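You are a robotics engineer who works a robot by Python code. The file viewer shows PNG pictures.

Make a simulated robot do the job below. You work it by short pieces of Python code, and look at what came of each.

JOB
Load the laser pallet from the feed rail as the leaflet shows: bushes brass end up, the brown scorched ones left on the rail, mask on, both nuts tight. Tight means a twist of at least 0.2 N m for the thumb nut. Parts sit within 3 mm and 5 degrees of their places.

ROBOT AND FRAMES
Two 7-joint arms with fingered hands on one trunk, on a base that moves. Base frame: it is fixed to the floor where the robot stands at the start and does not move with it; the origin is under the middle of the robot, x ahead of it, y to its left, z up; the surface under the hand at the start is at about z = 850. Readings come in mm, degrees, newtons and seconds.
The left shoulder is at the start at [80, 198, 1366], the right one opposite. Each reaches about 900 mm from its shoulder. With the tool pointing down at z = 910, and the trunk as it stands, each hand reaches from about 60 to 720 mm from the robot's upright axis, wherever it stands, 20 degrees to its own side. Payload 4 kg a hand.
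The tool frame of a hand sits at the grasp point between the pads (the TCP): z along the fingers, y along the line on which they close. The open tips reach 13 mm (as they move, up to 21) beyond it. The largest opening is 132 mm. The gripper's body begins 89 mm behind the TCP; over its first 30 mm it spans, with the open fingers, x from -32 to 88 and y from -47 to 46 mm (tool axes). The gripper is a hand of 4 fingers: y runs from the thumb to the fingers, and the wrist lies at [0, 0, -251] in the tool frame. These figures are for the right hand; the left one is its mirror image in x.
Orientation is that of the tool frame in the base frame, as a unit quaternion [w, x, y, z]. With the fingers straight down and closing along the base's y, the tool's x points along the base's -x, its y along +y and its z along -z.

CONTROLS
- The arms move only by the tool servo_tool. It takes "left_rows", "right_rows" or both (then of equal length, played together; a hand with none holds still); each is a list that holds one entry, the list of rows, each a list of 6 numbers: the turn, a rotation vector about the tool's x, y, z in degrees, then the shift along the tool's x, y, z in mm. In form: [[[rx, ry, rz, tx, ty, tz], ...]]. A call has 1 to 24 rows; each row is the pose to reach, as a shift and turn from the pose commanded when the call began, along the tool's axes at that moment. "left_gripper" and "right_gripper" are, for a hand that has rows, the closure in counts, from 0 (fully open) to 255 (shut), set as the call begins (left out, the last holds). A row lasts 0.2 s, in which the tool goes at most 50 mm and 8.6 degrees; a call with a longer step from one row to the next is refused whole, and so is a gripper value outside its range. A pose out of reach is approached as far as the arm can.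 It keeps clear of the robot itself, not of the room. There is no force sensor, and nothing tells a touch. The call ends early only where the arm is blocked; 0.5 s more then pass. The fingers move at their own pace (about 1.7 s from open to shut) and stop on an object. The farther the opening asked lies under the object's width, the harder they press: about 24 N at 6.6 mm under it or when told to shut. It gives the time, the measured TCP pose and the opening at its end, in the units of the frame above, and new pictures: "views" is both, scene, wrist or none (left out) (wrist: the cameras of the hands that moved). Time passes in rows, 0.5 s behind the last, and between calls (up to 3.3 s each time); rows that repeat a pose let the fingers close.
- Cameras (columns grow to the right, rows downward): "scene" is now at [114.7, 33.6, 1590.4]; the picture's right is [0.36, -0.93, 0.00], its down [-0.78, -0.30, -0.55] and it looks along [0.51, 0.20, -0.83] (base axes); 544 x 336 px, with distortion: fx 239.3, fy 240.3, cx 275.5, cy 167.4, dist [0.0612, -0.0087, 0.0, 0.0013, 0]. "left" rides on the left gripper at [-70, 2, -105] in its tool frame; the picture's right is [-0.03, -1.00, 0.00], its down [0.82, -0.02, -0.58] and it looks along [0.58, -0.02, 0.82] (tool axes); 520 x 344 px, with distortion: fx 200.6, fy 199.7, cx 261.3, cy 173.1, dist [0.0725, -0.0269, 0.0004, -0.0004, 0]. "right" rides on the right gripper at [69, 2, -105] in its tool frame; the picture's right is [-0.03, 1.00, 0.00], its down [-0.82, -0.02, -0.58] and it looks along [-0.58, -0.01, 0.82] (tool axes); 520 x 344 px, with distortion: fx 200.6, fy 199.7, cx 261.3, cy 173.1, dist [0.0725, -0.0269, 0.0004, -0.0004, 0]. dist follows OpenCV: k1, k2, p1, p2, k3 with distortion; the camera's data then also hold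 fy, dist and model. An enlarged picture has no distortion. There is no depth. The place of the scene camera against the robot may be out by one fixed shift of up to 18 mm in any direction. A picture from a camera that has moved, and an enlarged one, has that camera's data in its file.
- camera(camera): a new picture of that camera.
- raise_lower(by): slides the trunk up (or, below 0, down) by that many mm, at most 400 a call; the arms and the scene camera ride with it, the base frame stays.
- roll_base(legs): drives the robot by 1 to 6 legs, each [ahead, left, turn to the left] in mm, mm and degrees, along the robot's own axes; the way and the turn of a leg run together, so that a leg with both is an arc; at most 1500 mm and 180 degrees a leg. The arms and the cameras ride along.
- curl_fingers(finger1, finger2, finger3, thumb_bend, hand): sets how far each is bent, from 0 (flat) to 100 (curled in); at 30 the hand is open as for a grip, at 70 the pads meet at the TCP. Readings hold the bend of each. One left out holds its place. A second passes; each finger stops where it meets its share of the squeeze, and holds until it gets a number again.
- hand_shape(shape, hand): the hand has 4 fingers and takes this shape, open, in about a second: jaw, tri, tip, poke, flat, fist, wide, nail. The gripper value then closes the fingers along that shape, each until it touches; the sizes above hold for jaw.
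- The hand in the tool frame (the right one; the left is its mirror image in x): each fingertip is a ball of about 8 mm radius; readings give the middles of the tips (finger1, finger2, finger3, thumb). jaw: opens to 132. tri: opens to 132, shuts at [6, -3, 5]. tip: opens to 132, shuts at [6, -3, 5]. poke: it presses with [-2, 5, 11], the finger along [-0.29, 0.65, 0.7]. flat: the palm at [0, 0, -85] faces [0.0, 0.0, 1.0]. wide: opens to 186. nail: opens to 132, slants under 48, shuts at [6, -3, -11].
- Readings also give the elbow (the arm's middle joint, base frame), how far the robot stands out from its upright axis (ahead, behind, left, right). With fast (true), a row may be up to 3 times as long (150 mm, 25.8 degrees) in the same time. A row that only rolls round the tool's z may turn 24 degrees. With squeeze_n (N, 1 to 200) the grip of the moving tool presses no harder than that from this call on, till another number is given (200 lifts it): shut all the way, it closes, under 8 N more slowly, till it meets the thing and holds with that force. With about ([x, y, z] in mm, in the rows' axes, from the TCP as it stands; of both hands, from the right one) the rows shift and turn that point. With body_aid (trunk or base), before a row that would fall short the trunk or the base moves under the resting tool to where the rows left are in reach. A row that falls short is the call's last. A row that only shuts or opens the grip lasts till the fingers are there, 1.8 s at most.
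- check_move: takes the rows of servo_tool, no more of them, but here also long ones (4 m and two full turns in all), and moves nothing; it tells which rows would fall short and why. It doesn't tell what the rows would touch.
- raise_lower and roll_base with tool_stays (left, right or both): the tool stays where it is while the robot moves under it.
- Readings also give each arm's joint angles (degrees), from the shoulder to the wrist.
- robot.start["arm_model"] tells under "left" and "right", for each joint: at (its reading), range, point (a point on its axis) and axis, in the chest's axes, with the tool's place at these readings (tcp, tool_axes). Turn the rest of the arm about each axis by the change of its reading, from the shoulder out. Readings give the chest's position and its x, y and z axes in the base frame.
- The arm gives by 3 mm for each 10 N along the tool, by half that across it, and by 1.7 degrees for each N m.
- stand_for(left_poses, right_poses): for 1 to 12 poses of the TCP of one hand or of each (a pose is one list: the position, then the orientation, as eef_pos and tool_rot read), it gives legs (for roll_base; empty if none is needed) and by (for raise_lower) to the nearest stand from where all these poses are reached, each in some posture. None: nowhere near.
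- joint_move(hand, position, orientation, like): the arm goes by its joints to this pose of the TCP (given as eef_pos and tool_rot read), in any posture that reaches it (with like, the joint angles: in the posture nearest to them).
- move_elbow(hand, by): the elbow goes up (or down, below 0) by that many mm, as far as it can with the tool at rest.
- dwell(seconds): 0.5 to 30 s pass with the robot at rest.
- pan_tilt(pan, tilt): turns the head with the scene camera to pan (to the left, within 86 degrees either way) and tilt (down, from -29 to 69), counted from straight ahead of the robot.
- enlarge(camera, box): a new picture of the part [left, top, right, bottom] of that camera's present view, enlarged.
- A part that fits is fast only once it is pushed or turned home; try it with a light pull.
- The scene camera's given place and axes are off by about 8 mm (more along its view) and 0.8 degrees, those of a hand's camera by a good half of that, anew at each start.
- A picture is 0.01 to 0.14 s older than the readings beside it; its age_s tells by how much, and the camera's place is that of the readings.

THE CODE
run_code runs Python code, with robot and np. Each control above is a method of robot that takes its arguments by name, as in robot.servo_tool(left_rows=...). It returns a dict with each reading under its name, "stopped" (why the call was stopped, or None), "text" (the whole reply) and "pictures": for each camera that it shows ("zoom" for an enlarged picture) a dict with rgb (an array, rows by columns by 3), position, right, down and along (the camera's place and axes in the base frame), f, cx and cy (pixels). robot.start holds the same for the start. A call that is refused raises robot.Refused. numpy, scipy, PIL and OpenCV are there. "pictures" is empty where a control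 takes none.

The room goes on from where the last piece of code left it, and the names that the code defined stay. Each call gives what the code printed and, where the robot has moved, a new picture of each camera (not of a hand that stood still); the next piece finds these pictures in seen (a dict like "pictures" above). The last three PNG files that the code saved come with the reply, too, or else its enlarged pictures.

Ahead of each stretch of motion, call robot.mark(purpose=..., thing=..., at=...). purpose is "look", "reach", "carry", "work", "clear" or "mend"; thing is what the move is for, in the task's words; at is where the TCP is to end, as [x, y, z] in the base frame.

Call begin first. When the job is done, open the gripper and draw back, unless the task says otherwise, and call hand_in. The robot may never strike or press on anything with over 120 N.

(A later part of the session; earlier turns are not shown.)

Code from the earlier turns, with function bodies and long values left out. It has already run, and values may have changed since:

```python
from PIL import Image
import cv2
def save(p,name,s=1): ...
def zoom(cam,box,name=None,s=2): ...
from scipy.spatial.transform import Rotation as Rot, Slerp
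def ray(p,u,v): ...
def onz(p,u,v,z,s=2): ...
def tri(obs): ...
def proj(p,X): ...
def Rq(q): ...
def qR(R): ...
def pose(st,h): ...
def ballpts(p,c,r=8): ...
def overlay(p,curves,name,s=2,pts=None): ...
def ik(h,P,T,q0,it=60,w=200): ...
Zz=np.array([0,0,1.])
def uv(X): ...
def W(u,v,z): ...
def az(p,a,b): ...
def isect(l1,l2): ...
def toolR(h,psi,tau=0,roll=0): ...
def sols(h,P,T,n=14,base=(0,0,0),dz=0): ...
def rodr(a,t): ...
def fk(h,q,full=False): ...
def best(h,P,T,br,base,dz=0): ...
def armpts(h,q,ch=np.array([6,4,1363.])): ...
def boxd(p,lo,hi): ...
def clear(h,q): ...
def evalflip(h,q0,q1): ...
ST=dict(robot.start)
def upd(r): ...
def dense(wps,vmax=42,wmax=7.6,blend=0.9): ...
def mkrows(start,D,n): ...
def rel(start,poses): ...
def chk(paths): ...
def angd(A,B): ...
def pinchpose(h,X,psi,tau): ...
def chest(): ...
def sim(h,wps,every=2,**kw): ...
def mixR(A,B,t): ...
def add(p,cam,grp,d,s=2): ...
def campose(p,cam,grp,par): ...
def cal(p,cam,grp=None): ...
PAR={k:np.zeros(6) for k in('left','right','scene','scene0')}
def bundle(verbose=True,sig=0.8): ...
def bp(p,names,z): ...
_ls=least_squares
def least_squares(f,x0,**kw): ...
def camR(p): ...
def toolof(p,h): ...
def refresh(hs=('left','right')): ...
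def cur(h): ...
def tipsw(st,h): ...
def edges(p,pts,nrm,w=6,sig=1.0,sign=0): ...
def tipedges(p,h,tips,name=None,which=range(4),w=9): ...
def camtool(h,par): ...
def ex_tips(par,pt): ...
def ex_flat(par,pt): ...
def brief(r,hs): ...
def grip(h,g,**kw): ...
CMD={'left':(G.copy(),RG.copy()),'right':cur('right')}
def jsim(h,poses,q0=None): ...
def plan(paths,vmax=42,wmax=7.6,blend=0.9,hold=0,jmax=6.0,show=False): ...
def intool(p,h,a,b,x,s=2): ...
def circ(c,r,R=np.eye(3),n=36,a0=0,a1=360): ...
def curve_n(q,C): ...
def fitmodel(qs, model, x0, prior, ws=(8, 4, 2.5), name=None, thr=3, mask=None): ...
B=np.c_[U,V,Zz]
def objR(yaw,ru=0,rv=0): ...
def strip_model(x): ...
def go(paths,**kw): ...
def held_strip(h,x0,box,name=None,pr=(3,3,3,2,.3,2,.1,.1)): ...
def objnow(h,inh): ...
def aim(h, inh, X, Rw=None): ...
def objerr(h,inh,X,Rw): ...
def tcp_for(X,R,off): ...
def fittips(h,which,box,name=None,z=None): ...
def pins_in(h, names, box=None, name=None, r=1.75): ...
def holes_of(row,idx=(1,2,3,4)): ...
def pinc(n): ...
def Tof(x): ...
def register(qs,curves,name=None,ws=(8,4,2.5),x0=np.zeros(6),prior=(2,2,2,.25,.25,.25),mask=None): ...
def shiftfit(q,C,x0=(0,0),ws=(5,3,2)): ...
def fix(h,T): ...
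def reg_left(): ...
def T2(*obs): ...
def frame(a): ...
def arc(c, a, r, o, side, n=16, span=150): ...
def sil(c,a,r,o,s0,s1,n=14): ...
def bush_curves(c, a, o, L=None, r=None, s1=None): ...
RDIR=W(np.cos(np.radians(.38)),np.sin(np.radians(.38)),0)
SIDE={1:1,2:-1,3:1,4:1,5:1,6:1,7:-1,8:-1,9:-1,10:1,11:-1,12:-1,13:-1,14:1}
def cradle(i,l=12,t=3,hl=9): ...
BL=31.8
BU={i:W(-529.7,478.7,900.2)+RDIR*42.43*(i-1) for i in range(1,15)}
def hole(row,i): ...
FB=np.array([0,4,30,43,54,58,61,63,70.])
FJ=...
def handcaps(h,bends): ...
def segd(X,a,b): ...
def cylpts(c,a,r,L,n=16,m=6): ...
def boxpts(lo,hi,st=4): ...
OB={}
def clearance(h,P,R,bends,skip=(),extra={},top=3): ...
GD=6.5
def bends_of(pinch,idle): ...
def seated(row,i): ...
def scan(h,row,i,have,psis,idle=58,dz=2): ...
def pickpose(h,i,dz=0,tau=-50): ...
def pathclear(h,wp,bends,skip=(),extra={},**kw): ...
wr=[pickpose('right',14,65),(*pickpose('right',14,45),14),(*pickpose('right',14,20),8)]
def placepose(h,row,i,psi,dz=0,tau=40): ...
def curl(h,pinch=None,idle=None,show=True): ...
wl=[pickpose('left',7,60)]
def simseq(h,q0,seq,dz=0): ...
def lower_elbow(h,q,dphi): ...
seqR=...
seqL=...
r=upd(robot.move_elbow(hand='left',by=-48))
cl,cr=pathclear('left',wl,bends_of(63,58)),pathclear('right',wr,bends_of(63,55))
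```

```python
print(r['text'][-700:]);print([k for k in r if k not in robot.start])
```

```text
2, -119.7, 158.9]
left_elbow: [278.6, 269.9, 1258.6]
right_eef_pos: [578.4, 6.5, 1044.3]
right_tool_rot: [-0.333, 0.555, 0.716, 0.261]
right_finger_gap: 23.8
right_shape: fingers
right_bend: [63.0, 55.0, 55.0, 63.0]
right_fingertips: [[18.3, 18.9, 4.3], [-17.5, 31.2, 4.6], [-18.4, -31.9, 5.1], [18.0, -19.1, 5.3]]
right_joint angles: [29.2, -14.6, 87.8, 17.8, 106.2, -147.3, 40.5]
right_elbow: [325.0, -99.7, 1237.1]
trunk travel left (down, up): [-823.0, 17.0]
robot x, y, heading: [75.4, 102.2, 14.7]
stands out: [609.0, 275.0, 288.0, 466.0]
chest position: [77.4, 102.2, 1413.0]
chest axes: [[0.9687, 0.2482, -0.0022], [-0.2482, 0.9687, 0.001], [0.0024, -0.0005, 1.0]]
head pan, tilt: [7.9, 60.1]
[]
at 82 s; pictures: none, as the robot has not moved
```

```python
def jpath(h,qb,bends):
    c,A=chest();qa=np.array(ST[h+'_joint angles']);out=[];Ps=[]
    for q in np.linspace(qa,qb,15):
        P,T=fk(h,q);P=A@P+c;Ps.append(P);out.append(clearance(h,P,A@T,bends,top=1)[0])
    Ps=np.array(Ps);d=Ps[-1]-Ps[0];t=np.clip((Ps-Ps[0])@d/(d@d),0,1)
    print(h,'dev',np.linalg.norm(Ps-Ps[0]-np.outer(t,d),axis=1).max().round(),min(out));print(uv(Ps[::2]).round())
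def ikpose(h,P,R,q0):
    c,A=chest();return ik(h,A.T@(P-c),A.T@R,q0)
JL=pickpose('left',7,75);JR=pickpose('right',14,75)
ql,e=ikpose('left',*JL,[36,-15,42,66,107,-152,38]);print(ql,e);jpath('left',ql,bends_of(63,58))
qr,e=ikpose('right',*JR,[22,-25,48,70,100,-138,35]);print(qr,e);jpath('right',qr,bends_of(63,55))
```

```text
[  35.5  -23.    60.7   54.9  119.5 -164.    51.9] 0.0011931157870011375
left dev 32.0 (38.3, 'b6', 'distal')
[[ -50.  610. 1009.]
 [-100.  600.  989.]
 [-145.  585.  975.]
 [-185.  567.  966.]
 [-221.  547.  961.]
 [-252.  525.  960.]
 [-278.  502.  961.]
 [-300.  480.  965.]]
[  21.5  -29.6   55.2   70.3  105.5 -143.1   46.5] 0.002346473067861848
right dev 16.0 (44.5, 'b14', 'distal')
[[ 138.  558. 1044.]
 [ 126.  554. 1029.]
 [ 114.  548. 1015.]
 [ 102.  539. 1002.]
 [  88.  528.  990.]
 [  75.  515.  980.]
 [  61.  500.  971.]
 [  47.  483.  965.]]
at 82 s; pictures: none, as the robot has not moved
```

```python
JL=pickpose('left',7,68);JR=pickpose('right',14,62)
ql,e=ikpose('left',*JL,[36,-24,66,42,106,-150,36]);qr,e=ikpose('right',*JR,[22,-25,48,68,100,-138,35]);print(ql,qr)
for h,J,q_ in (('left',JL,ql),('right',JR,qr)):
    robot.mark(purpose='reach',thing='blue bush',at=J[0].tolist())
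    r=upd(robot.joint_move(hand=h,position=J[0].tolist(),orientation=qR(J[1]),like=[float(x) for x in q_]));refresh();brief(r,[h]);CMD[h]=J
    with np.printoptions(precision=2): print(uv(cur(h)[0]-J[0]),uv(np.degrees(Rot.from_matrix(cur(h)[1]@J[1].T).as_rotvec())))
```

```text
[  35.5  -26.3   70.6   43.2  107.3 -152.4   37.5] [  21.5  -28.6   53.3   69.4  103.1 -140.6   43.1]
t=85.1 stopped=None
 left uv=[-299.   480.2  957.3] gap=24.3 q=[36, -30, 80, 35, 102, -147, 31]
[ 1.    0.01 -0.33] [-0.15 -0.16  0.24]
t=87.5 stopped=None
 right uv=[ 46.1 482.3 952. ] gap=23.8 q=[22, -42, 85, 39, 92, -128, 25]
[-0.72 -0.26  0.41] [ 0.09 -0.08  0.2 ]
at 88 s; pictures: scene, right, left
```

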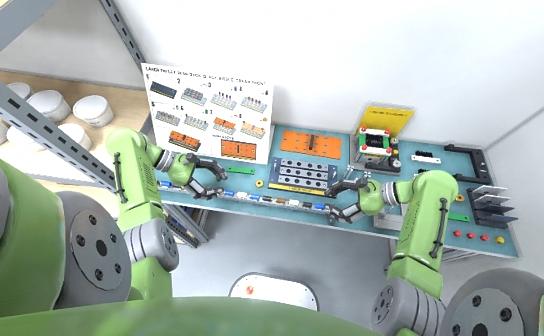

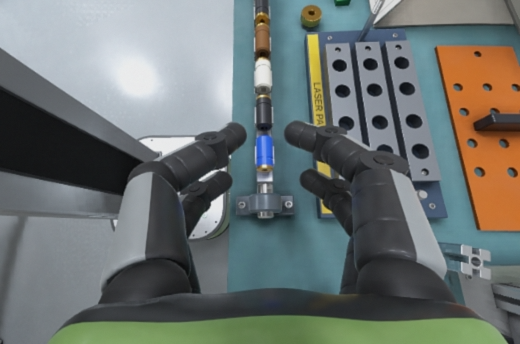

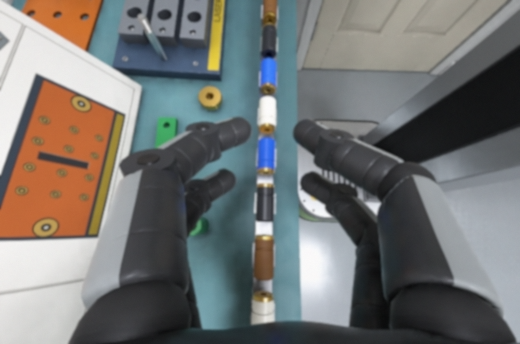

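```python
def segseg(o,X,a,b):
    # distance from segments o->X[i] to segment a-b (sampled along a-b)
    d=np.full(len(X),1e9);D=X-o;L2=(D*D).sum(1)
    for t in np.linspace(0,1,max(int(np.linalg.norm(b-a)/3),1)+1):
        c=a+(b-a)*t;s=np.clip((D@(c-o))/L2,0,1);d=np.minimum(d,np.linalg.norm(o+D*s[:,None]-c,axis=1))
    return d
def bends_now(h):
    ys=np.abs(np.array(ST[h+'_fingertips'])[:,1]);return [float(np.interp(-y,-FJ[:,0],FB)) for y in ys]
def occluders(hs=('left','right'),m=1.0):
    out=[]
    for h in hs:
        P,R=cur(h)
        for a,b,r,nm in handcaps(h,bends_now(h))[0]: out.append((P+R@a,P+R@b,r+m))
    return out
def visfn(o,occ):
    def vis(C):
        k=np.ones(len(C),bool)
        for a,b,r in occ:
            if np.linalg.norm(np.cross(C.mean(0)-o,a-o))/np.linalg.norm(C.mean(0)-o)>r+np.linalg.norm(b-a)+30: continue
            k&=segseg(o,C,a,b)>r
        return k
    return vis
def fitmodel(qs,model,x0,prior,ws=(8,4,2.5),name=None,thr=3,mask=None,occ=None,occs=None):
    x=np.array(x0,float);x0=x.copy();prior=np.array(prior,float);VIS={}
    for w in ws:
        E=[]
        for qi,q in enumerate(qs):
            for i,C in enumerate(model(x)):
                px,n=curve_n(q,C)
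                if (qi,i) not in VIS:
                    oc=(occ or [])+(occs[i] if occs else [])
                    VIS[qi,i]=(visfn(q['position'],oc)(C) if oc else np.ones(len(C),bool))&((C-q['position'])@q['along']>10)
                if not VIS[qi,i].any(): continue
                e,m=edges(q,px,n,w);k=(m>thr)&VIS[qi,i]
                if k.any(): E.append((q,i,e,n,k))
        def f(y):
            Cs=model(y);return np.r_[np.concatenate([(np.sum((proj(q,Cs[i])-e)*n,1))[k] for q,i,e,n,k in E]),(y-x0)/prior]
        r=_ls(f,x,loss='cauchy',f_scale=max(w/5,0.5));x=r.x
    res=r.fun[:-len(x)];fitmodel.q=(round(float(np.median(np.abs(res))),2),len(res))
    if name:
        Cs=model(x)
        for qi,(q,nm) in enumerate(zip(qs,name)):
            pts=[Cs[i][VIS[qi,i]] for i in range(len(Cs)) if VIS[qi,i].any()]
            im=np.array(Image.fromarray(q['rgb']).resize((q['rgb'].shape[1]*2,q['rgb'].shape[0]*2),Image.LANCZOS))
            for p_ in proj(q,np.vstack(pts))*2+.5: cv2.circle(im,tuple(np.round(p_*16).astype(int)),18,(255,0,0),-1,cv2.LINE_AA,4)
            Image.fromarray(im).save(nm)
    return x
ONRAIL=set(range(1,15));PLACED={}
def bushcap(c,a,r=8.6): return (c-a*10,c+a*10,r+1)
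def reg_rail(h,i,name='a.png',span=(-2,3),ws=(8,4,2)):
    q0=cal(robot.camera(camera=h)['pictures'][h],h);o=q0['position']
    ids=[k for k in ONRAIL if span[0]<=(i-k)*SIDE[i]<=span[1]] 
    px=proj(q0,np.array([BU[k]+s*RDIR*20 for k in ids for s in(-1,1)]));cx=px[:,0].mean();y0,y1=max(px[:,1].min()-4,0),min(px[:,1].max()+4,300)
    q=cal(zoom(h,[cx-35,y0,cx+35,y1]),h);curves=[];occs=[]
    for k in ids:
        Cs=bush_curves(BU[k],RDIR*SIDE[k],o);curves+=Cs;occs+=[[bushcap(BU[j],RDIR) for j in ONRAIL if abs(j-k)==1]]*len(Cs)
    x=fitmodel([q],lambda x:[C+B@x for C in curves],np.zeros(3),[1,1,.8],ws=ws,name=[name] if name else None,occ=occluders([h]),occs=occs)
    with np.printoptions(precision=2): print('rail reg',x,fitmodel.q)
    refresh([h]);fix(h,(np.eye(3),B@x))
reg_rail('right',14)
reg_rail('left',7,'b.png')
q=cal(zoom('right',[300,20,470,220]),'right')
def reg_pal(h,q,name=None,extra_occ=[],ws=(6,3,2),prior=(.8,.8,.8,.006,.006,.012),x0=np.zeros(6)):
    curves=[];o=q['position']
    for row in 'FMB':
        for k in range(1,5):
            if (row,k) not in PLACED: curves+=holes_of(row,[k])
            else:
                c=hole(row,k);top=c+[0,0,BL-13.7];curves+=[arc(c,Zz,8.4,o,1,span=120)]
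    occ=occluders()+extra_occ
    own=[]
    keys=[(row,k) for row in 'FMB' for k in range(1,5)]
    occs=[[(hole(*kk)+[0,0,2],hole(*kk)+[0,0,12],10.5) for kk in PLACED if kk!=key] for key in keys]
    def model(x):
        R,t=Tof(x);return [C@R.T+t for C in curves]
    x=fitmodel([q],model,x0,prior,ws=ws,name=[name] if name else None,occ=occ,occs=occs)
    with np.printoptions(precision=2): print('pallet reg',x,fitmodel.q)
    return Tof(x)
Tp=reg_pal('right',q,'c.png')
```

```text
rail reg [-1.01 -0.37 -0.19] (0.29, 223)
  true - cmd [0.29 0.11 0.6 ] [ 0.09 -0.08  0.2 ]
rail reg [ 0.99 -0.19 -0.07] (0.33, 344)
  true - cmd [ 0.25  0.29 -0.36] [-0.18 -0.15  0.25]
pallet reg [-1.03 -0.16 -0.12 -0.   -0.    0.14] (0.11, 370)
at 88 s; pictures: a.png, b.png, c.png
```

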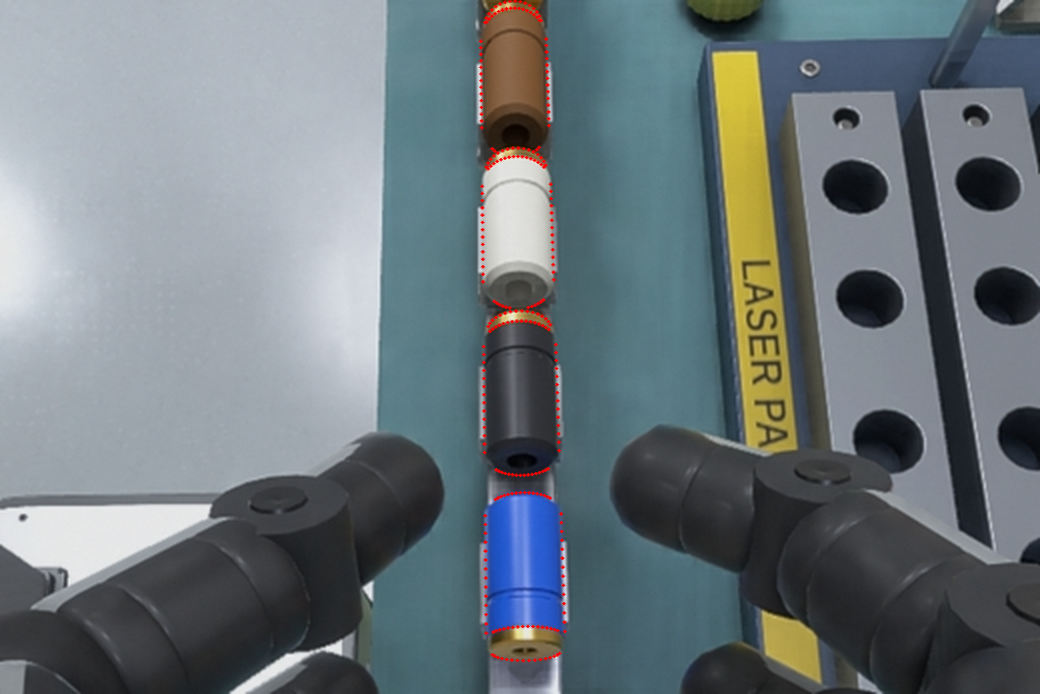

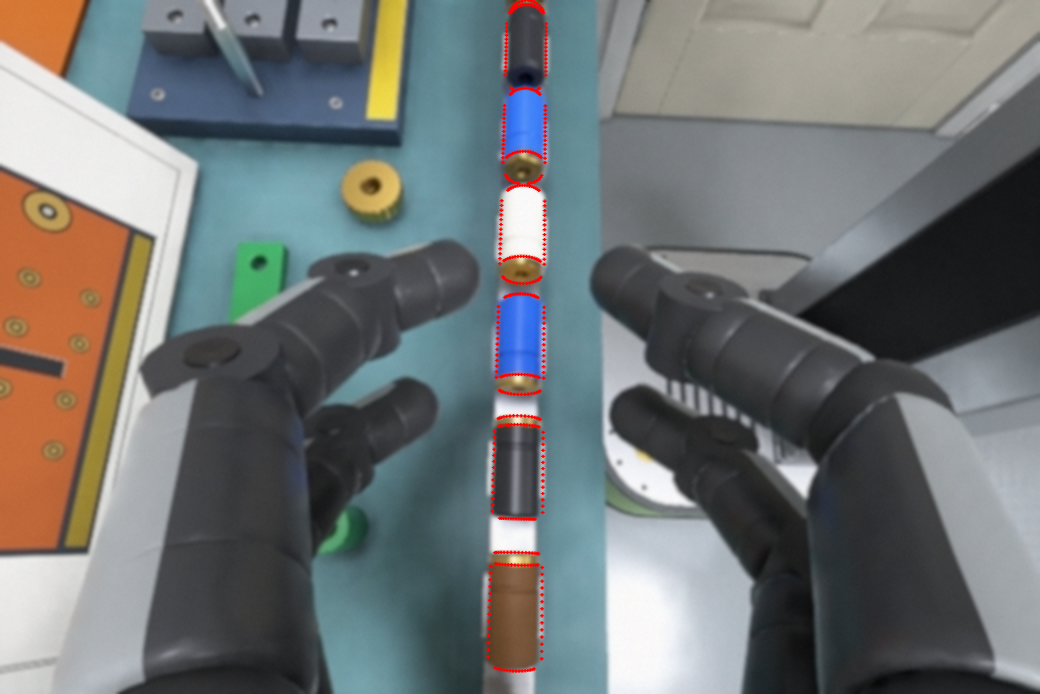

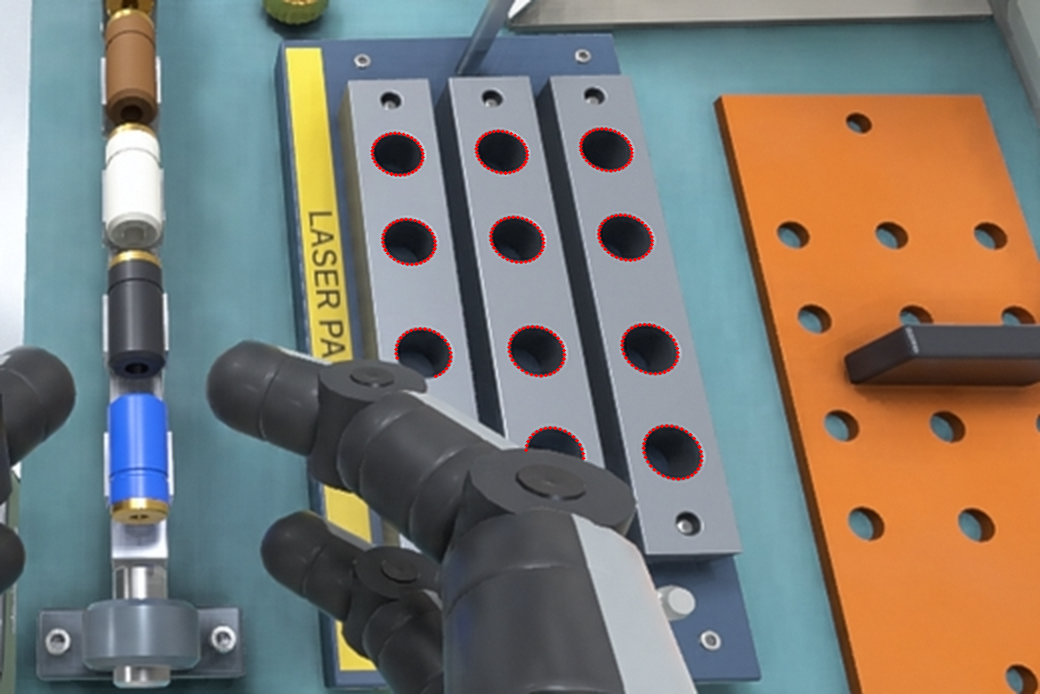

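```python
q=cal(zoom('right',[230,120,300,230]),'right')
OFFS={'left':np.zeros(3),'right':np.zeros(3)}
def tgt(h,pose_,*v): return (pose_[0]-OFFS[h],pose_[1],*v)
OFFS['right']=W(.2,.1,.4);OFFS['left']=W(.2,.2,-.3)
h='right';i=14
robot.mark(purpose='reach',thing='blue bush',at=pickpose(h,i)[0].tolist())
r=go({h:[tgt(h,pickpose(h,i,30),12),tgt(h,pickpose(h,i,10),8),tgt(h,pickpose(h,i,0.3),5)]},blend=0.6)
reg_rail(h,i,span=(-1,2))
def pinchpt(h):
    P,R=cur(h);return P+R@np.array([18 if h=='right' else -18,0,5.])
print('pinch - wanted',uv(pinchpt(h)-(BU[i]+RDIR*SIDE[i]*(16-GD))))
zoom('scene',[310,185,365,228],'b.png')
```

```text
t=89.6 stopped=None
 right uv=[ 46.5 481.3 889.9] gap=23.8 q=[22, -34, 72, 36, 86, -120, 15]
   err right [-0.05 -1.1   0.4 ] [-0.03 -0.1   0.15] rows 9
rail reg [ 0.04 -0.43  0.52] (0.35, 145)
  true - cmd [-0.09 -0.67 -0.11] [-0.03 -0.1   0.15]
pinch - wanted [-0.3 -0.8 -0.2]
at 90 s; pictures: scene, right, a.png, b.png
```

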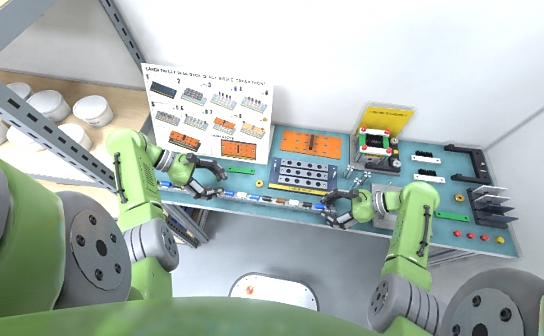

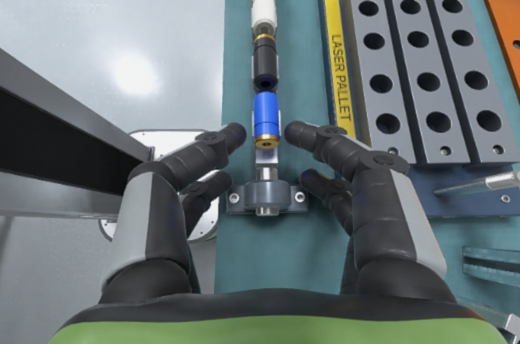

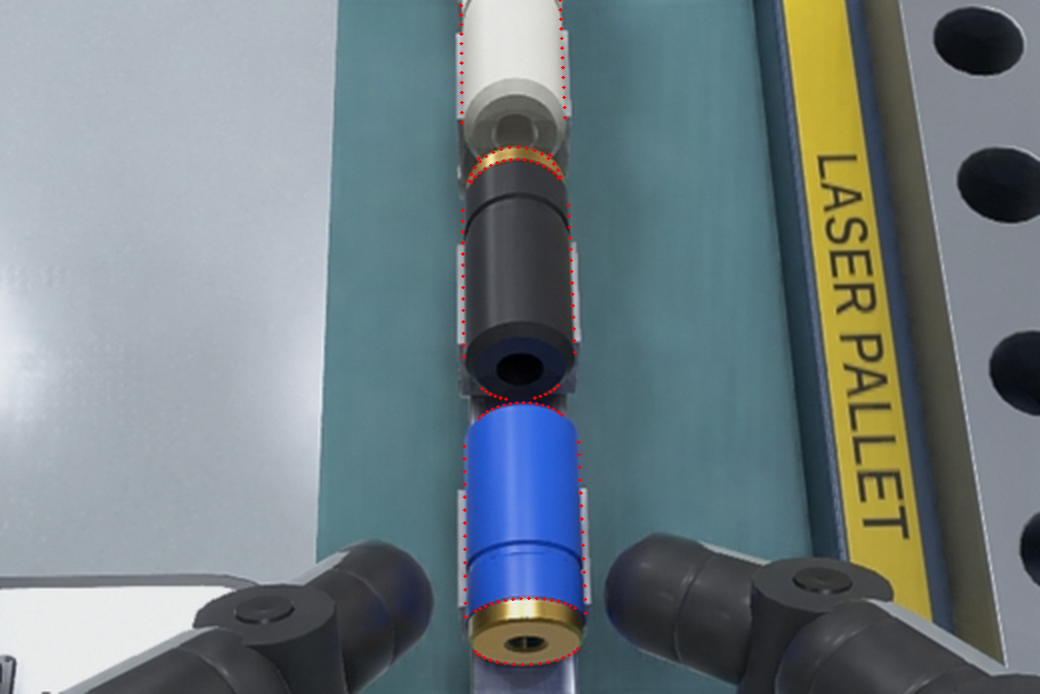

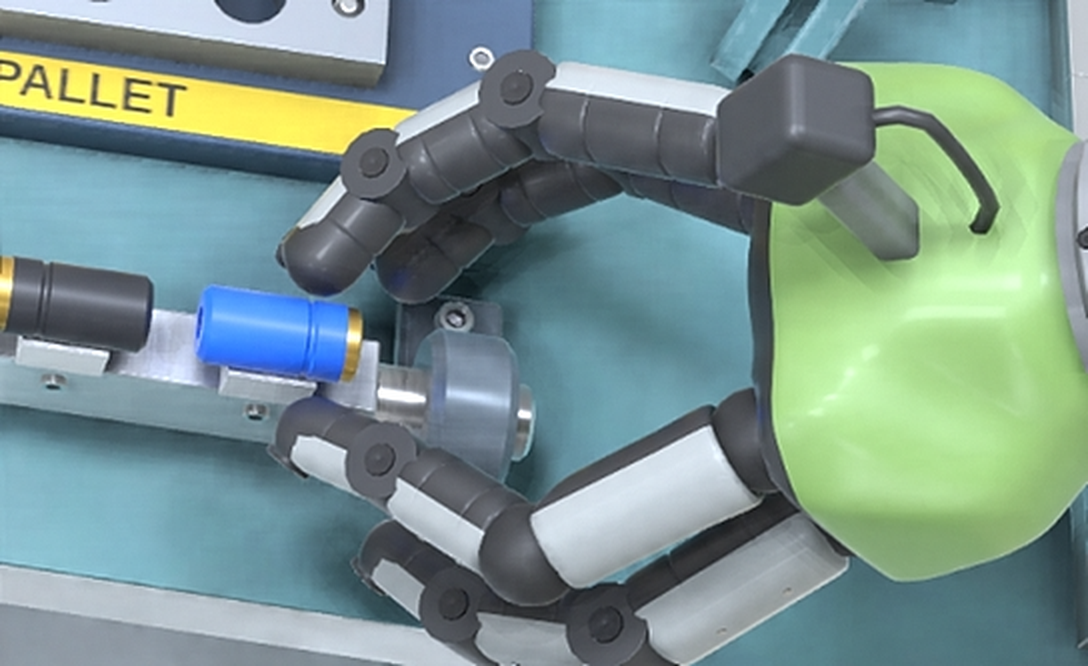

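```python
def in_tool(h,c,a):
    P,R=cur(h);return R.T@(c-P),R.T@a
def held_bush(h,c0,a0,name=None,prior=(1.5,1.5,1.5,4,4),ws=(8,4,2)):
    # c0,a0 in the tool frame; the picture is re-posed into the tool frame
    o,Rc=camtool(h,PAR);q0=dict(position=o,right=Rc[:,0],down=Rc[:,1],along=Rc[:,2],f=200.6,cx=261.3,cy=173.1)
    u_,v_=proj(q0,c0)[0];z=zoom(h,[u_-45,v_-38,u_+45,v_+38]);q=dict(z);q.update(position=o,right=Rc[:,0],down=Rc[:,1],along=Rc[:,2])
    e1=np.array([0,1.,0]);e2=np.cross(a0,e1);e2/=np.linalg.norm(e2)
    def ca(x):
        a=a0+np.radians(x[3])*e1+np.radians(x[4])*e2;return c0+x[0]*a0+x[1]*e1+x[2]*e2,a/np.linalg.norm(a)
    def model(x):
        c,a=ca(x);C=bush_curves(c,a,o,s1=2.5)
        C.append(arc(c+a*(BL/2),a,2.6,o,0,n=10))
        return C
    occ=[(a,b,r+.5) for a,b,r,nm in handcaps(h,bends_now(h))[0]]
    x=fitmodel([q],model,np.zeros(5),prior,ws=ws,name=[name] if name else None,occ=occ)
    with np.printoptions(precision=2): print('held bush d(axial,y,normal,tilt y,tilt n)',x,fitmodel.q)
    return ca(x)
cB,aB=in_tool(h,BU[i],RDIR*SIDE[i])
c_,a_=held_bush(h,cB,aB)
curl(h,70)
c_,a_=held_bush(h,cB,aB,'a.png')
robot.mark(purpose='carry',thing='blue bush',at=placepose(h,'B',4,115)[0].tolist())
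r=go({h:[tgt(h,pickpose(h,i,12),7),tgt(h,pickpose(h,i,52),16)]},blend=0.6);ONRAIL.discard(i);OB.pop('b14')
c_,a_=held_bush(h,cB,aB,'b.png');print(ST[h+'_bend'],ST[h+'_fingertips'])
zoom('scene',[310,180,365,223],'c.png')
```

```text
held bush d(axial,y,normal,tilt y,tilt n) [-0.07  0.04 -0.15  0.02  0.6 ] (0.26, 88)
curl right None [62.0, 55.0, 55.0, 70.0] [[17.7, 19.1, 8.9], [-17.5, 31.2, 4.6], [-18.4, -31.9, 5.1], [18.7, -8.8, 6.3]]
held bush d(axial,y,normal,tilt y,tilt n) [ 0.02  0.31 -0.22  0.84 -1.54] (0.5, 15)
t=92.4 stopped=None
 right uv=[ 44.3 482.6 940.5] gap=9.1 q=[22, -40, 83, 39, 91, -126, 23]
   err right [-2.32  0.15 -0.72] [ 0.06 -0.13  0.07] rows 6
held bush d(axial,y,normal,tilt y,tilt n) [-0.52  0.48 -2.05  3.76  0.91] (0.62, 25)
[64.0, 55.0, 55.0, 69.0] [[18.5, 15.3, 8.6], [-17.5, 31.2, 4.6], [-18.4, -31.9, 5.1], [18.3, -8.6, 5.1]]
at 92 s; pictures: scene, right, a.png, b.png, c.png
```

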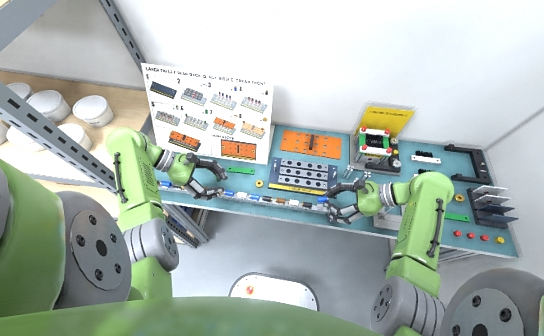

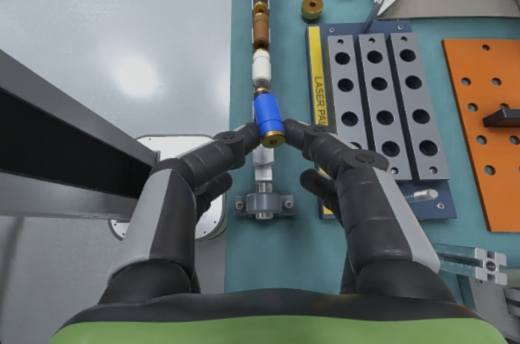

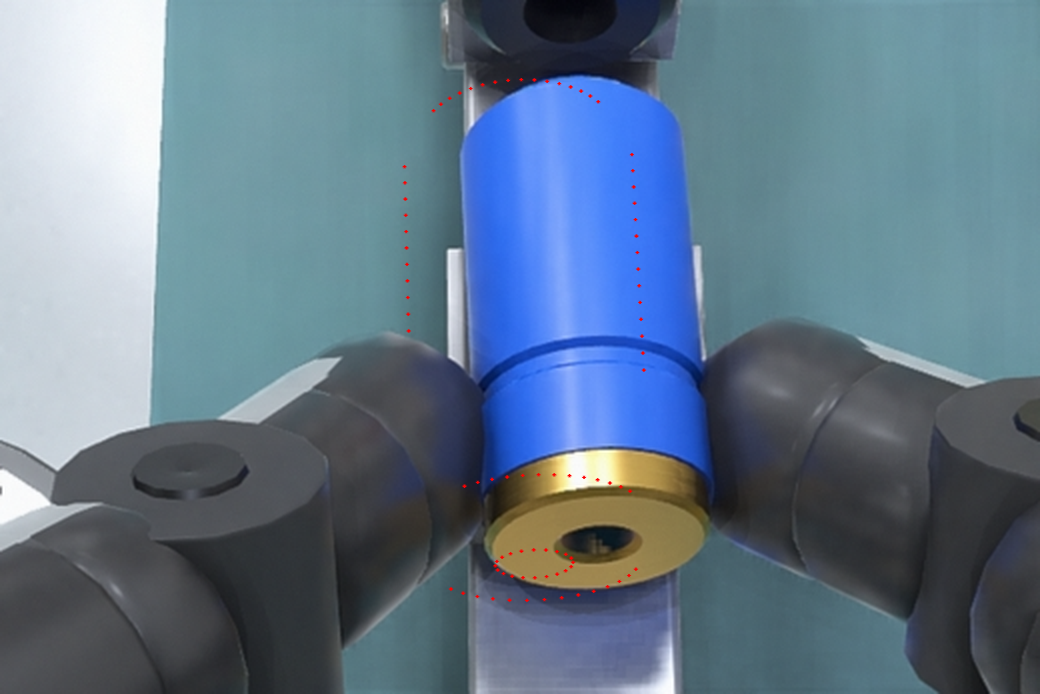

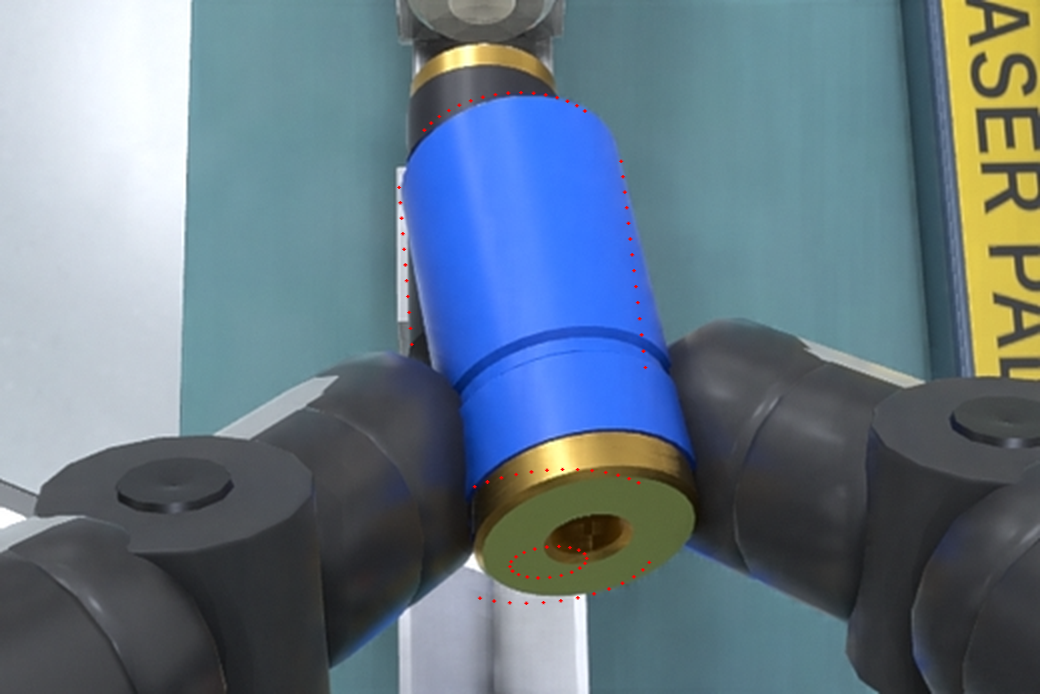

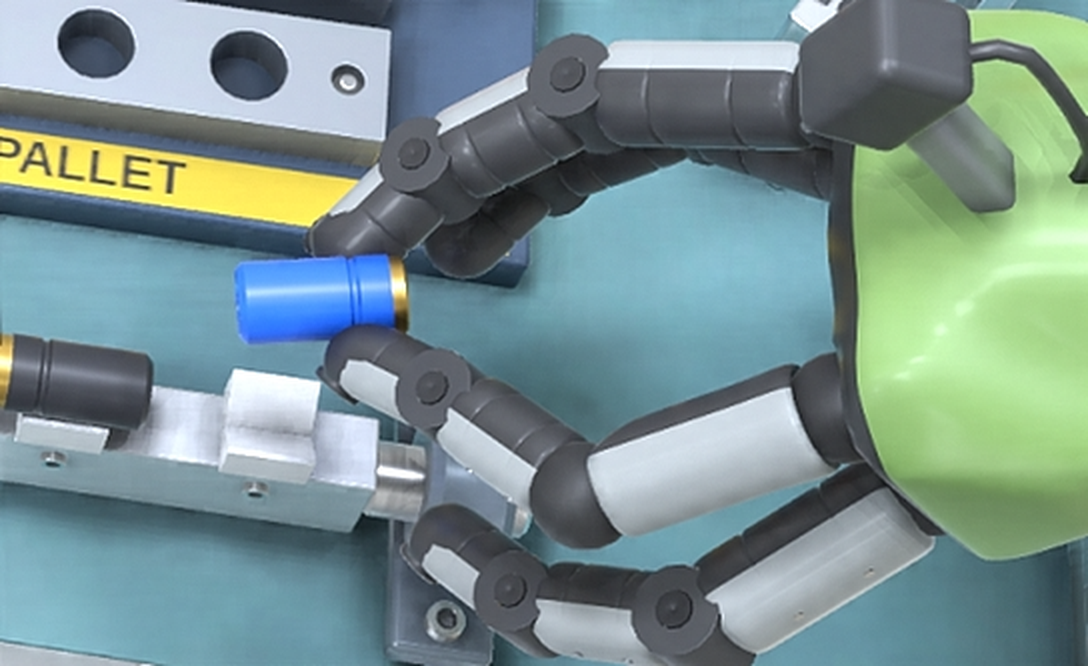

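```python
ey=np.array([0,1.,0])
a0=aB+0.22*ey;a0/=np.linalg.norm(a0);c0=cB+1.2*ey+np.array([0,0,1.5])
c_,a_=held_bush(h,c0,a0,prior=(3,3,3,8,8),ws=(16,10,5,2))
c_,a_=held_bush(h,c_,a_,'a.png',prior=(3,3,3,8,8),ws=(4,2))
def ang2(a,ref):
    e2=np.cross(ref,ey);e2/=np.linalg.norm(e2);return np.degrees([np.arcsin(a@ey),np.arcsin(a@e2)])
print(c_,cB,ang2(a_,aB))
q=cal(zoom('right',[300,20,470,220]),'right');refresh();Tp=reg_pal('right',q);fix(h,Tp)
P,R=cur(h);cw,aw=P+R@c_,R@a_
qs=cal(zoom('scene',[300,172,345,215]),'scene');Ts=reg_pal('scene',cal(zoom('scene',[268,155,340,200]),'scene'))
def apply_reg(q,T):
    q=dict(q);q['position']=T[0].T@(q['position']-T[1])
    for k in('right','down','along'): q[k]=T[0].T@q[k]
    return q
qs=apply_reg(qs,Ts);overlay(qs,bush_curves(cw,aw,qs['position']),'b.png');print(uv(cw),uv(aw)*57.3)
```

```text
held bush d(axial,y,normal,tilt y,tilt n) [ 0.71  0.33 -0.01 -4.07  8.89] (0.26, 65)
held bush d(axial,y,normal,tilt y,tilt n) [0.09 0.   0.13 0.14 0.13] (0.24, 64)
[23.7  2.5 12.7] [24.1  0.8 11.9] [8.3 9.1]
pallet reg [-1.36 -1.01 -0.35 -0.   -0.    0.  ] (0.1, 385)
  true - cmd [-0.96  1.15 -0.37] [ 0.06 -0.13  0.06]
pallet reg [-0.25 -0.49  1.11 -0.    0.    0.17] (0.25, 432)
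[ 20.6 485.9 950.8] [55.9  8.7  9.1]
at 92 s; pictures: a.png, b.png
```

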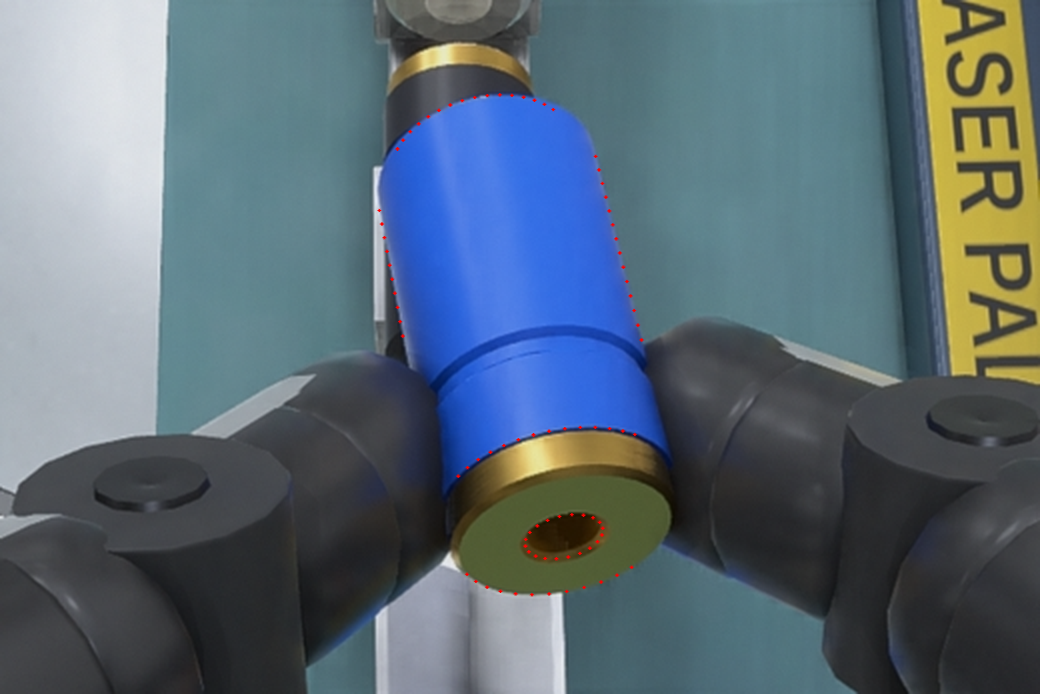

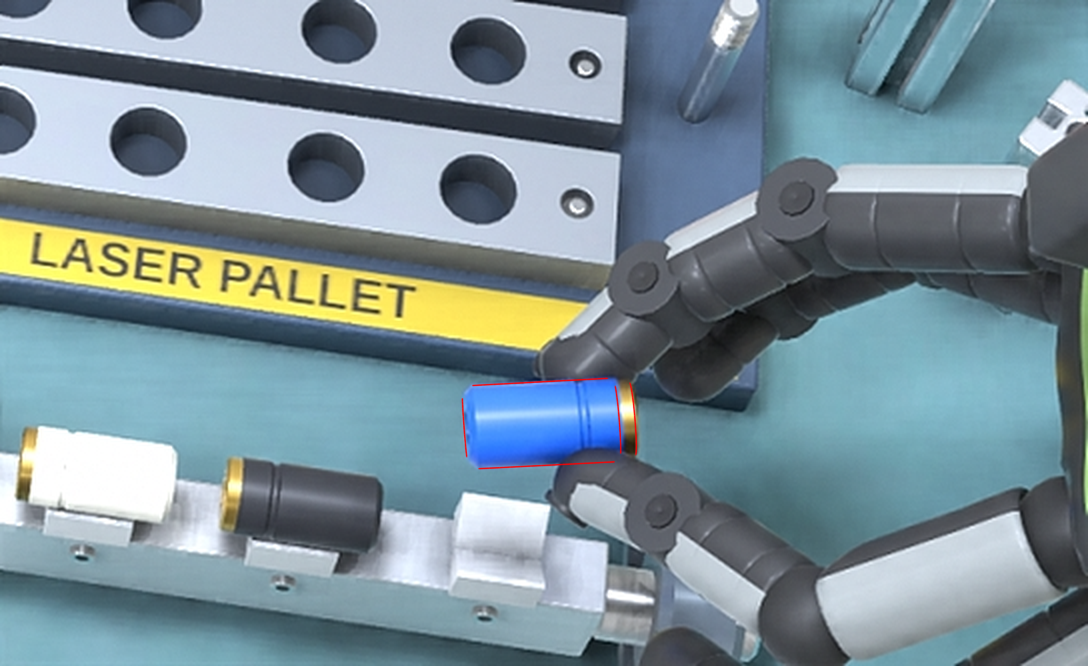

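```python
def alignR(a,b):
    v=np.cross(a,b);s=np.linalg.norm(v);return Rot.from_rotvec(v/s*np.arctan2(s,a@b)).as_matrix() if s>1e-9 else np.eye(3)
def putpose(h,c_,a_,row,k,psi,gap):
    # gap: height of the bush's foot above the strip's top (seat = -13.7)
    R0=toolR(h,psi,40);R=alignR(R0@a_,Zz)@R0
    return hole(row,k)+[0,0,gap+BL/2]-R@c_,R
def placed_pts(): return {r+str(k):seated(r,k) for r,k in PLACED}
def scanpsi(h,c_,a_,row,k,psis,idle,gap=-11):
    for psi in psis: print(psi,clearance(h,*putpose(h,c_,a_,row,k,psi,gap),bends_of(63.5,idle),extra=placed_pts(),top=3))
scanpsi(h,c_,a_,'B',4,[105,120,135,150,165],55)
```

```text
105 [(-3.1, 'stR', 'distal'), (3.0, 'strips', 'distal'), (17.1, 'pallet', 'distal')]
120 [(-6.7, 'stR', 'distal'), (3.2, 'strips', 'distal'), (16.9, 'pallet', 'distal')]
135 [(-1.2, 'stR', 'DIP'), (3.1, 'strips', 'distal'), (16.9, 'pallet', 'distal')]
150 [(3.2, 'strips', 'distal'), (4.0, 'stR', 'middle'), (14.8, 'sample', 'distal')]
165 [(-3.8, 'stR', 'middle'), (3.1, 'strips', 'distal'), (6.0, 'sample', 'DIP')]
at 92 s; pictures: none, as the robot has not moved
```

```python
def otherhand(h):
    o='left' if h=='right' else 'right';P,R=cur(o);caps,boxes=handcaps(o,bends_now(o));pts=[]
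    for a,b,r_,nm in caps:
        if np.linalg.norm(b-a)>1: pts.append(cylpts(P+R@(a+b)/2,R@(b-a),r_,np.linalg.norm(b-a)+r_,8,4))
    for lo,hi,nm in boxes: pts.append((boxpts(lo,hi,20)@B)@R.T+P)
    return {'otherhand':np.vstack(pts)}
def scanpsi(h,c_,a_,row,k,psis,idle,gap=-11):
    ex={**placed_pts(),**otherhand(h)}
    for psi in psis: print(psi,clearance(h,*putpose(h,c_,a_,row,k,psi,gap),bends_of(63.5,idle),extra=ex,top=3))
scanpsi(h,c_,a_,'B',1,[135,150,165,180,195],55)
scanpsi(h,c_,a_,'B',2,[120,135,150,165],55)
```

```text
135 [(3.3, 'strips', 'distal'), (16.9, 'pallet', 'distal'), (np.float64(30.5), 'table', '')]
150 [(3.0, 'strips', 'distal'), (16.8, 'pallet', 'distal'), (26.0, 'stL', 'PIP')]
165 [(3.2, 'strips', 'distal'), (16.8, 'pallet', 'distal'), (19.6, 'stL', 'middle')]
180 [(3.2, 'strips', 'distal'), (15.2, 'stL', 'middle'), (16.8, 'pallet', 'distal')]
195 [(3.4, 'strips', 'distal'), (14.4, 'stL', 'middle'), (16.8, 'pallet', 'distal')]
120 [(3.4, 'strips', 'distal'), (16.8, 'pallet', 'distal'), (29.3, 'stL', 'camera')]
135 [(3.1, 'strips', 'distal'), (16.9, 'pallet', 'distal'), (np.float64(30.5), 'table', '')]
150 [(3.0, 'strips', 'distal'), (16.9, 'pallet', 'distal'), (np.float64(30.5), 'table', '')]
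165 [(3.2, 'strips', 'distal'), (16.8, 'pallet', 'distal'), (np.float64(30.5), 'table', '')]
at 92 s; pictures: none, as the robot has not moved
```

```python
def carry_wp(h,c_,a_,row,k,psi,gap=6):
    f=lambda g,*v:tgt(h,putpose(h,c_,a_,row,k,psi,g),*v)
    return [f(48),f(24,13),f(gap,7)]
row,k,psi='B',1,150
wp=carry_wp(h,c_,a_,row,k,psi)
pc=pathclear(h,wp,bends_of(64,55),extra={**placed_pts(),**otherhand(h)});print(pc)
assert pc[0][0]>8
robot.mark(purpose='carry',thing='blue bush',at=putpose(h,c_,a_,row,k,psi,-12)[0].tolist())
r=go({h:wp})
c2,a2=held_bush(h,c_,a_,'a.png',prior=(3,3,3,8,8),ws=(8,4,2));print(c2,ang2(a2,aB))
def pal_zoom(h):
    q0=cal(robot.camera(camera=h)['pictures'][h],h);px=proj(q0,np.array([hole(r_,k_) for r_ in 'FMB' for k_ in range(1,5)]))
    px=px[(px[:,0]>0)&(px[:,0]<520)&(px[:,1]>0)&(px[:,1]<320)]
    lo=np.maximum(px.min(0)-22,0);hi=np.minimum(px.max(0)+22,[520,344]);return cal(zoom(h,[*lo,*hi]),h)
def heldocc(h,c_,a_):
    P,R=cur(h);return [bushcap(P+R@c_,R@a_,9.5)]
q=pal_zoom(h);Tp=reg_pal(h,q,'b.png',heldocc(h,c2,a2));fix(h,Tp)
def footerr(h,c_,a_,row,k):
    P,R=cur(h);e=uv(P+R@(c_-a_*BL/2)-hole(row,k));t=np.degrees(uv(R@a_)[:2])
    with np.printoptions(precision=2): print('  foot - hole',e,'tilt',t)
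    return e,t
footerr(h,c2,a2,row,k)
```

```text
right rows 21 ik err 0.2 qend [-35 -12  57  48   0 -88   6] min [ -35  -41   57   39    0 -126    6] max [ 22 -12  83  55  91 -88  23]
((19.7, 'strips', 'distal'), 20)
t=96.9 stopped=None
 right uv=[-84.6 648.6 919.6] gap=8.8 q=[-35, -12, 57, 49, 0, -89, 7]
   err right [-1.96 -0.66 -1.03] [-0.22 -0.23 -0.12] rows 21
held bush d(axial,y,normal,tilt y,tilt n) [ 0.43 -0.33  0.06  3.95  0.81] (0.33, 71)
[23.5  2.3 12.3] [12.1  9.7]
pallet reg [-1.6   0.51  0.37 -0.   -0.    0.  ] (0.21, 325)
  true - cmd [-0.36 -1.17 -1.4 ] [-0.22 -0.23 -0.12]
  foot - hole [ 0.86 -1.97  4.61] tilt [-3.95  1.51]
at 97 s; pictures: scene, right, a.png, b.png
```

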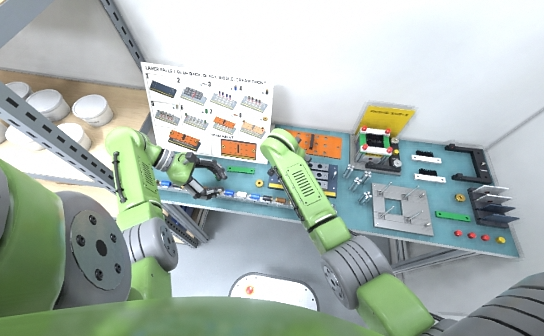

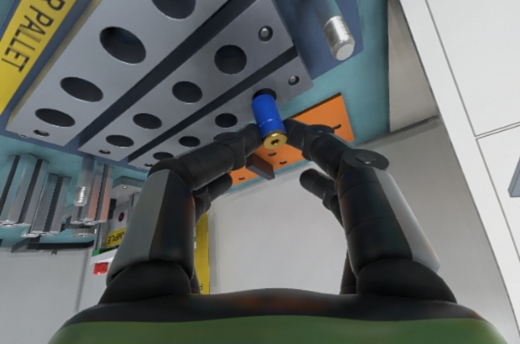

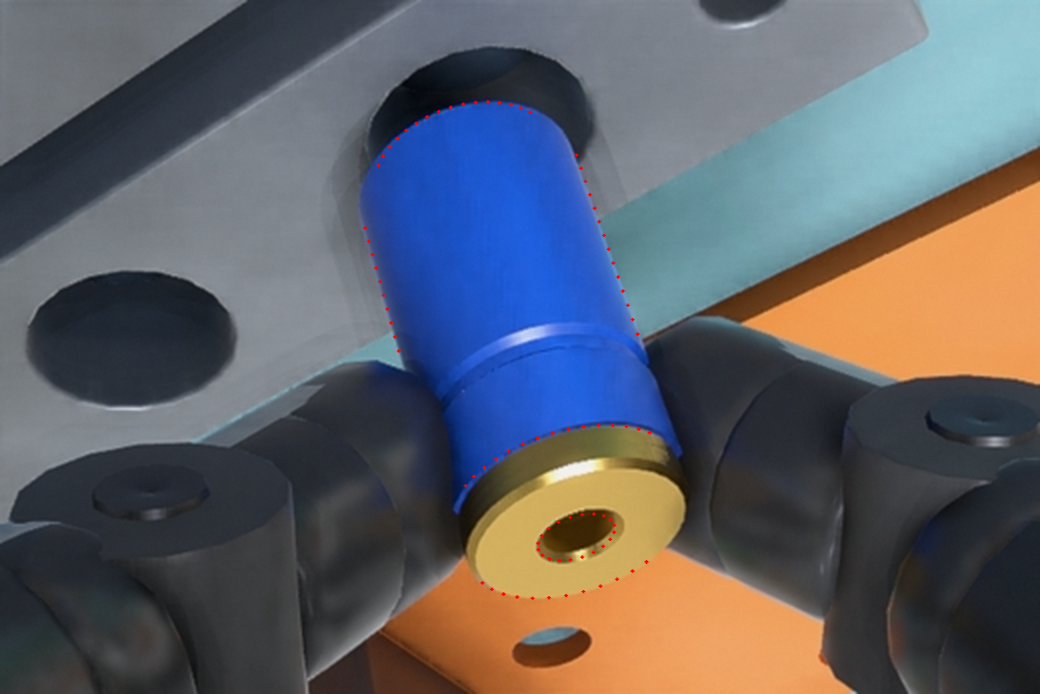

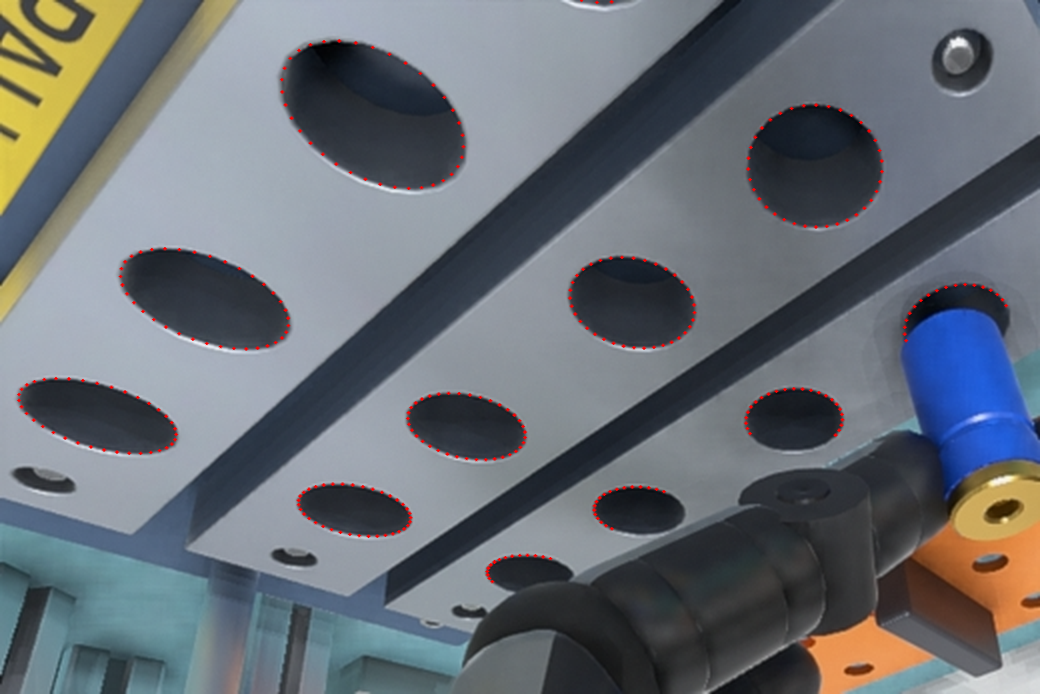

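```python
def insert_wp(h,c_,a_,row,k,gaps,vs):
    P,R=cur(h);D=alignR(R@a_,Zz);out=[]
    for g,v in zip(gaps,vs):
        Pn=hole(row,k)+[0,0,g+BL/2]-D@R@c_
        out.append((Pn+(CMD[h][0]-P),D@CMD[h][1],v))
    return out
wp=insert_wp(h,c2,a2,row,k,[2.5,-5],[2,3.5])
r=go({h:wp},blend=0.4,wmax=3)
c3,a3=held_bush(h,c2,a2,'a.png',prior=(3,3,3,8,8),ws=(8,4,2));print(c3,ang2(a3,aB))
q=pal_zoom(h);Tp=reg_pal(h,q,None,heldocc(h,c3,a3));fix(h,Tp);footerr(h,c3,a3,row,k)
```

```text
t=98.1 stopped=None
 right uv=[-82.1 649.6 910. ] gap=8.8 q=[-33, -14, 56, 51, 1, -83, 5]
   err right [-1.14 -0.6  -0.41] [-0.33 -0.08 -0.08] rows 5
held bush d(axial,y,normal,tilt y,tilt n) [-0.72  0.45 -1.21  0.72  0.54] (0.2, 49)
[22.9  2.6 13.5] [12.8 10.3]
pallet reg [-1.06  0.43  0.49 -0.   -0.    0.01] (0.28, 276)
  true - cmd [-0.08 -1.03 -0.9 ] [-0.33 -0.08 -0.09]
  foot - hole [ 0.67  1.36 -5.07] tilt [-0.73 -0.  ]
at 98 s; pictures: scene, right, a.png
```

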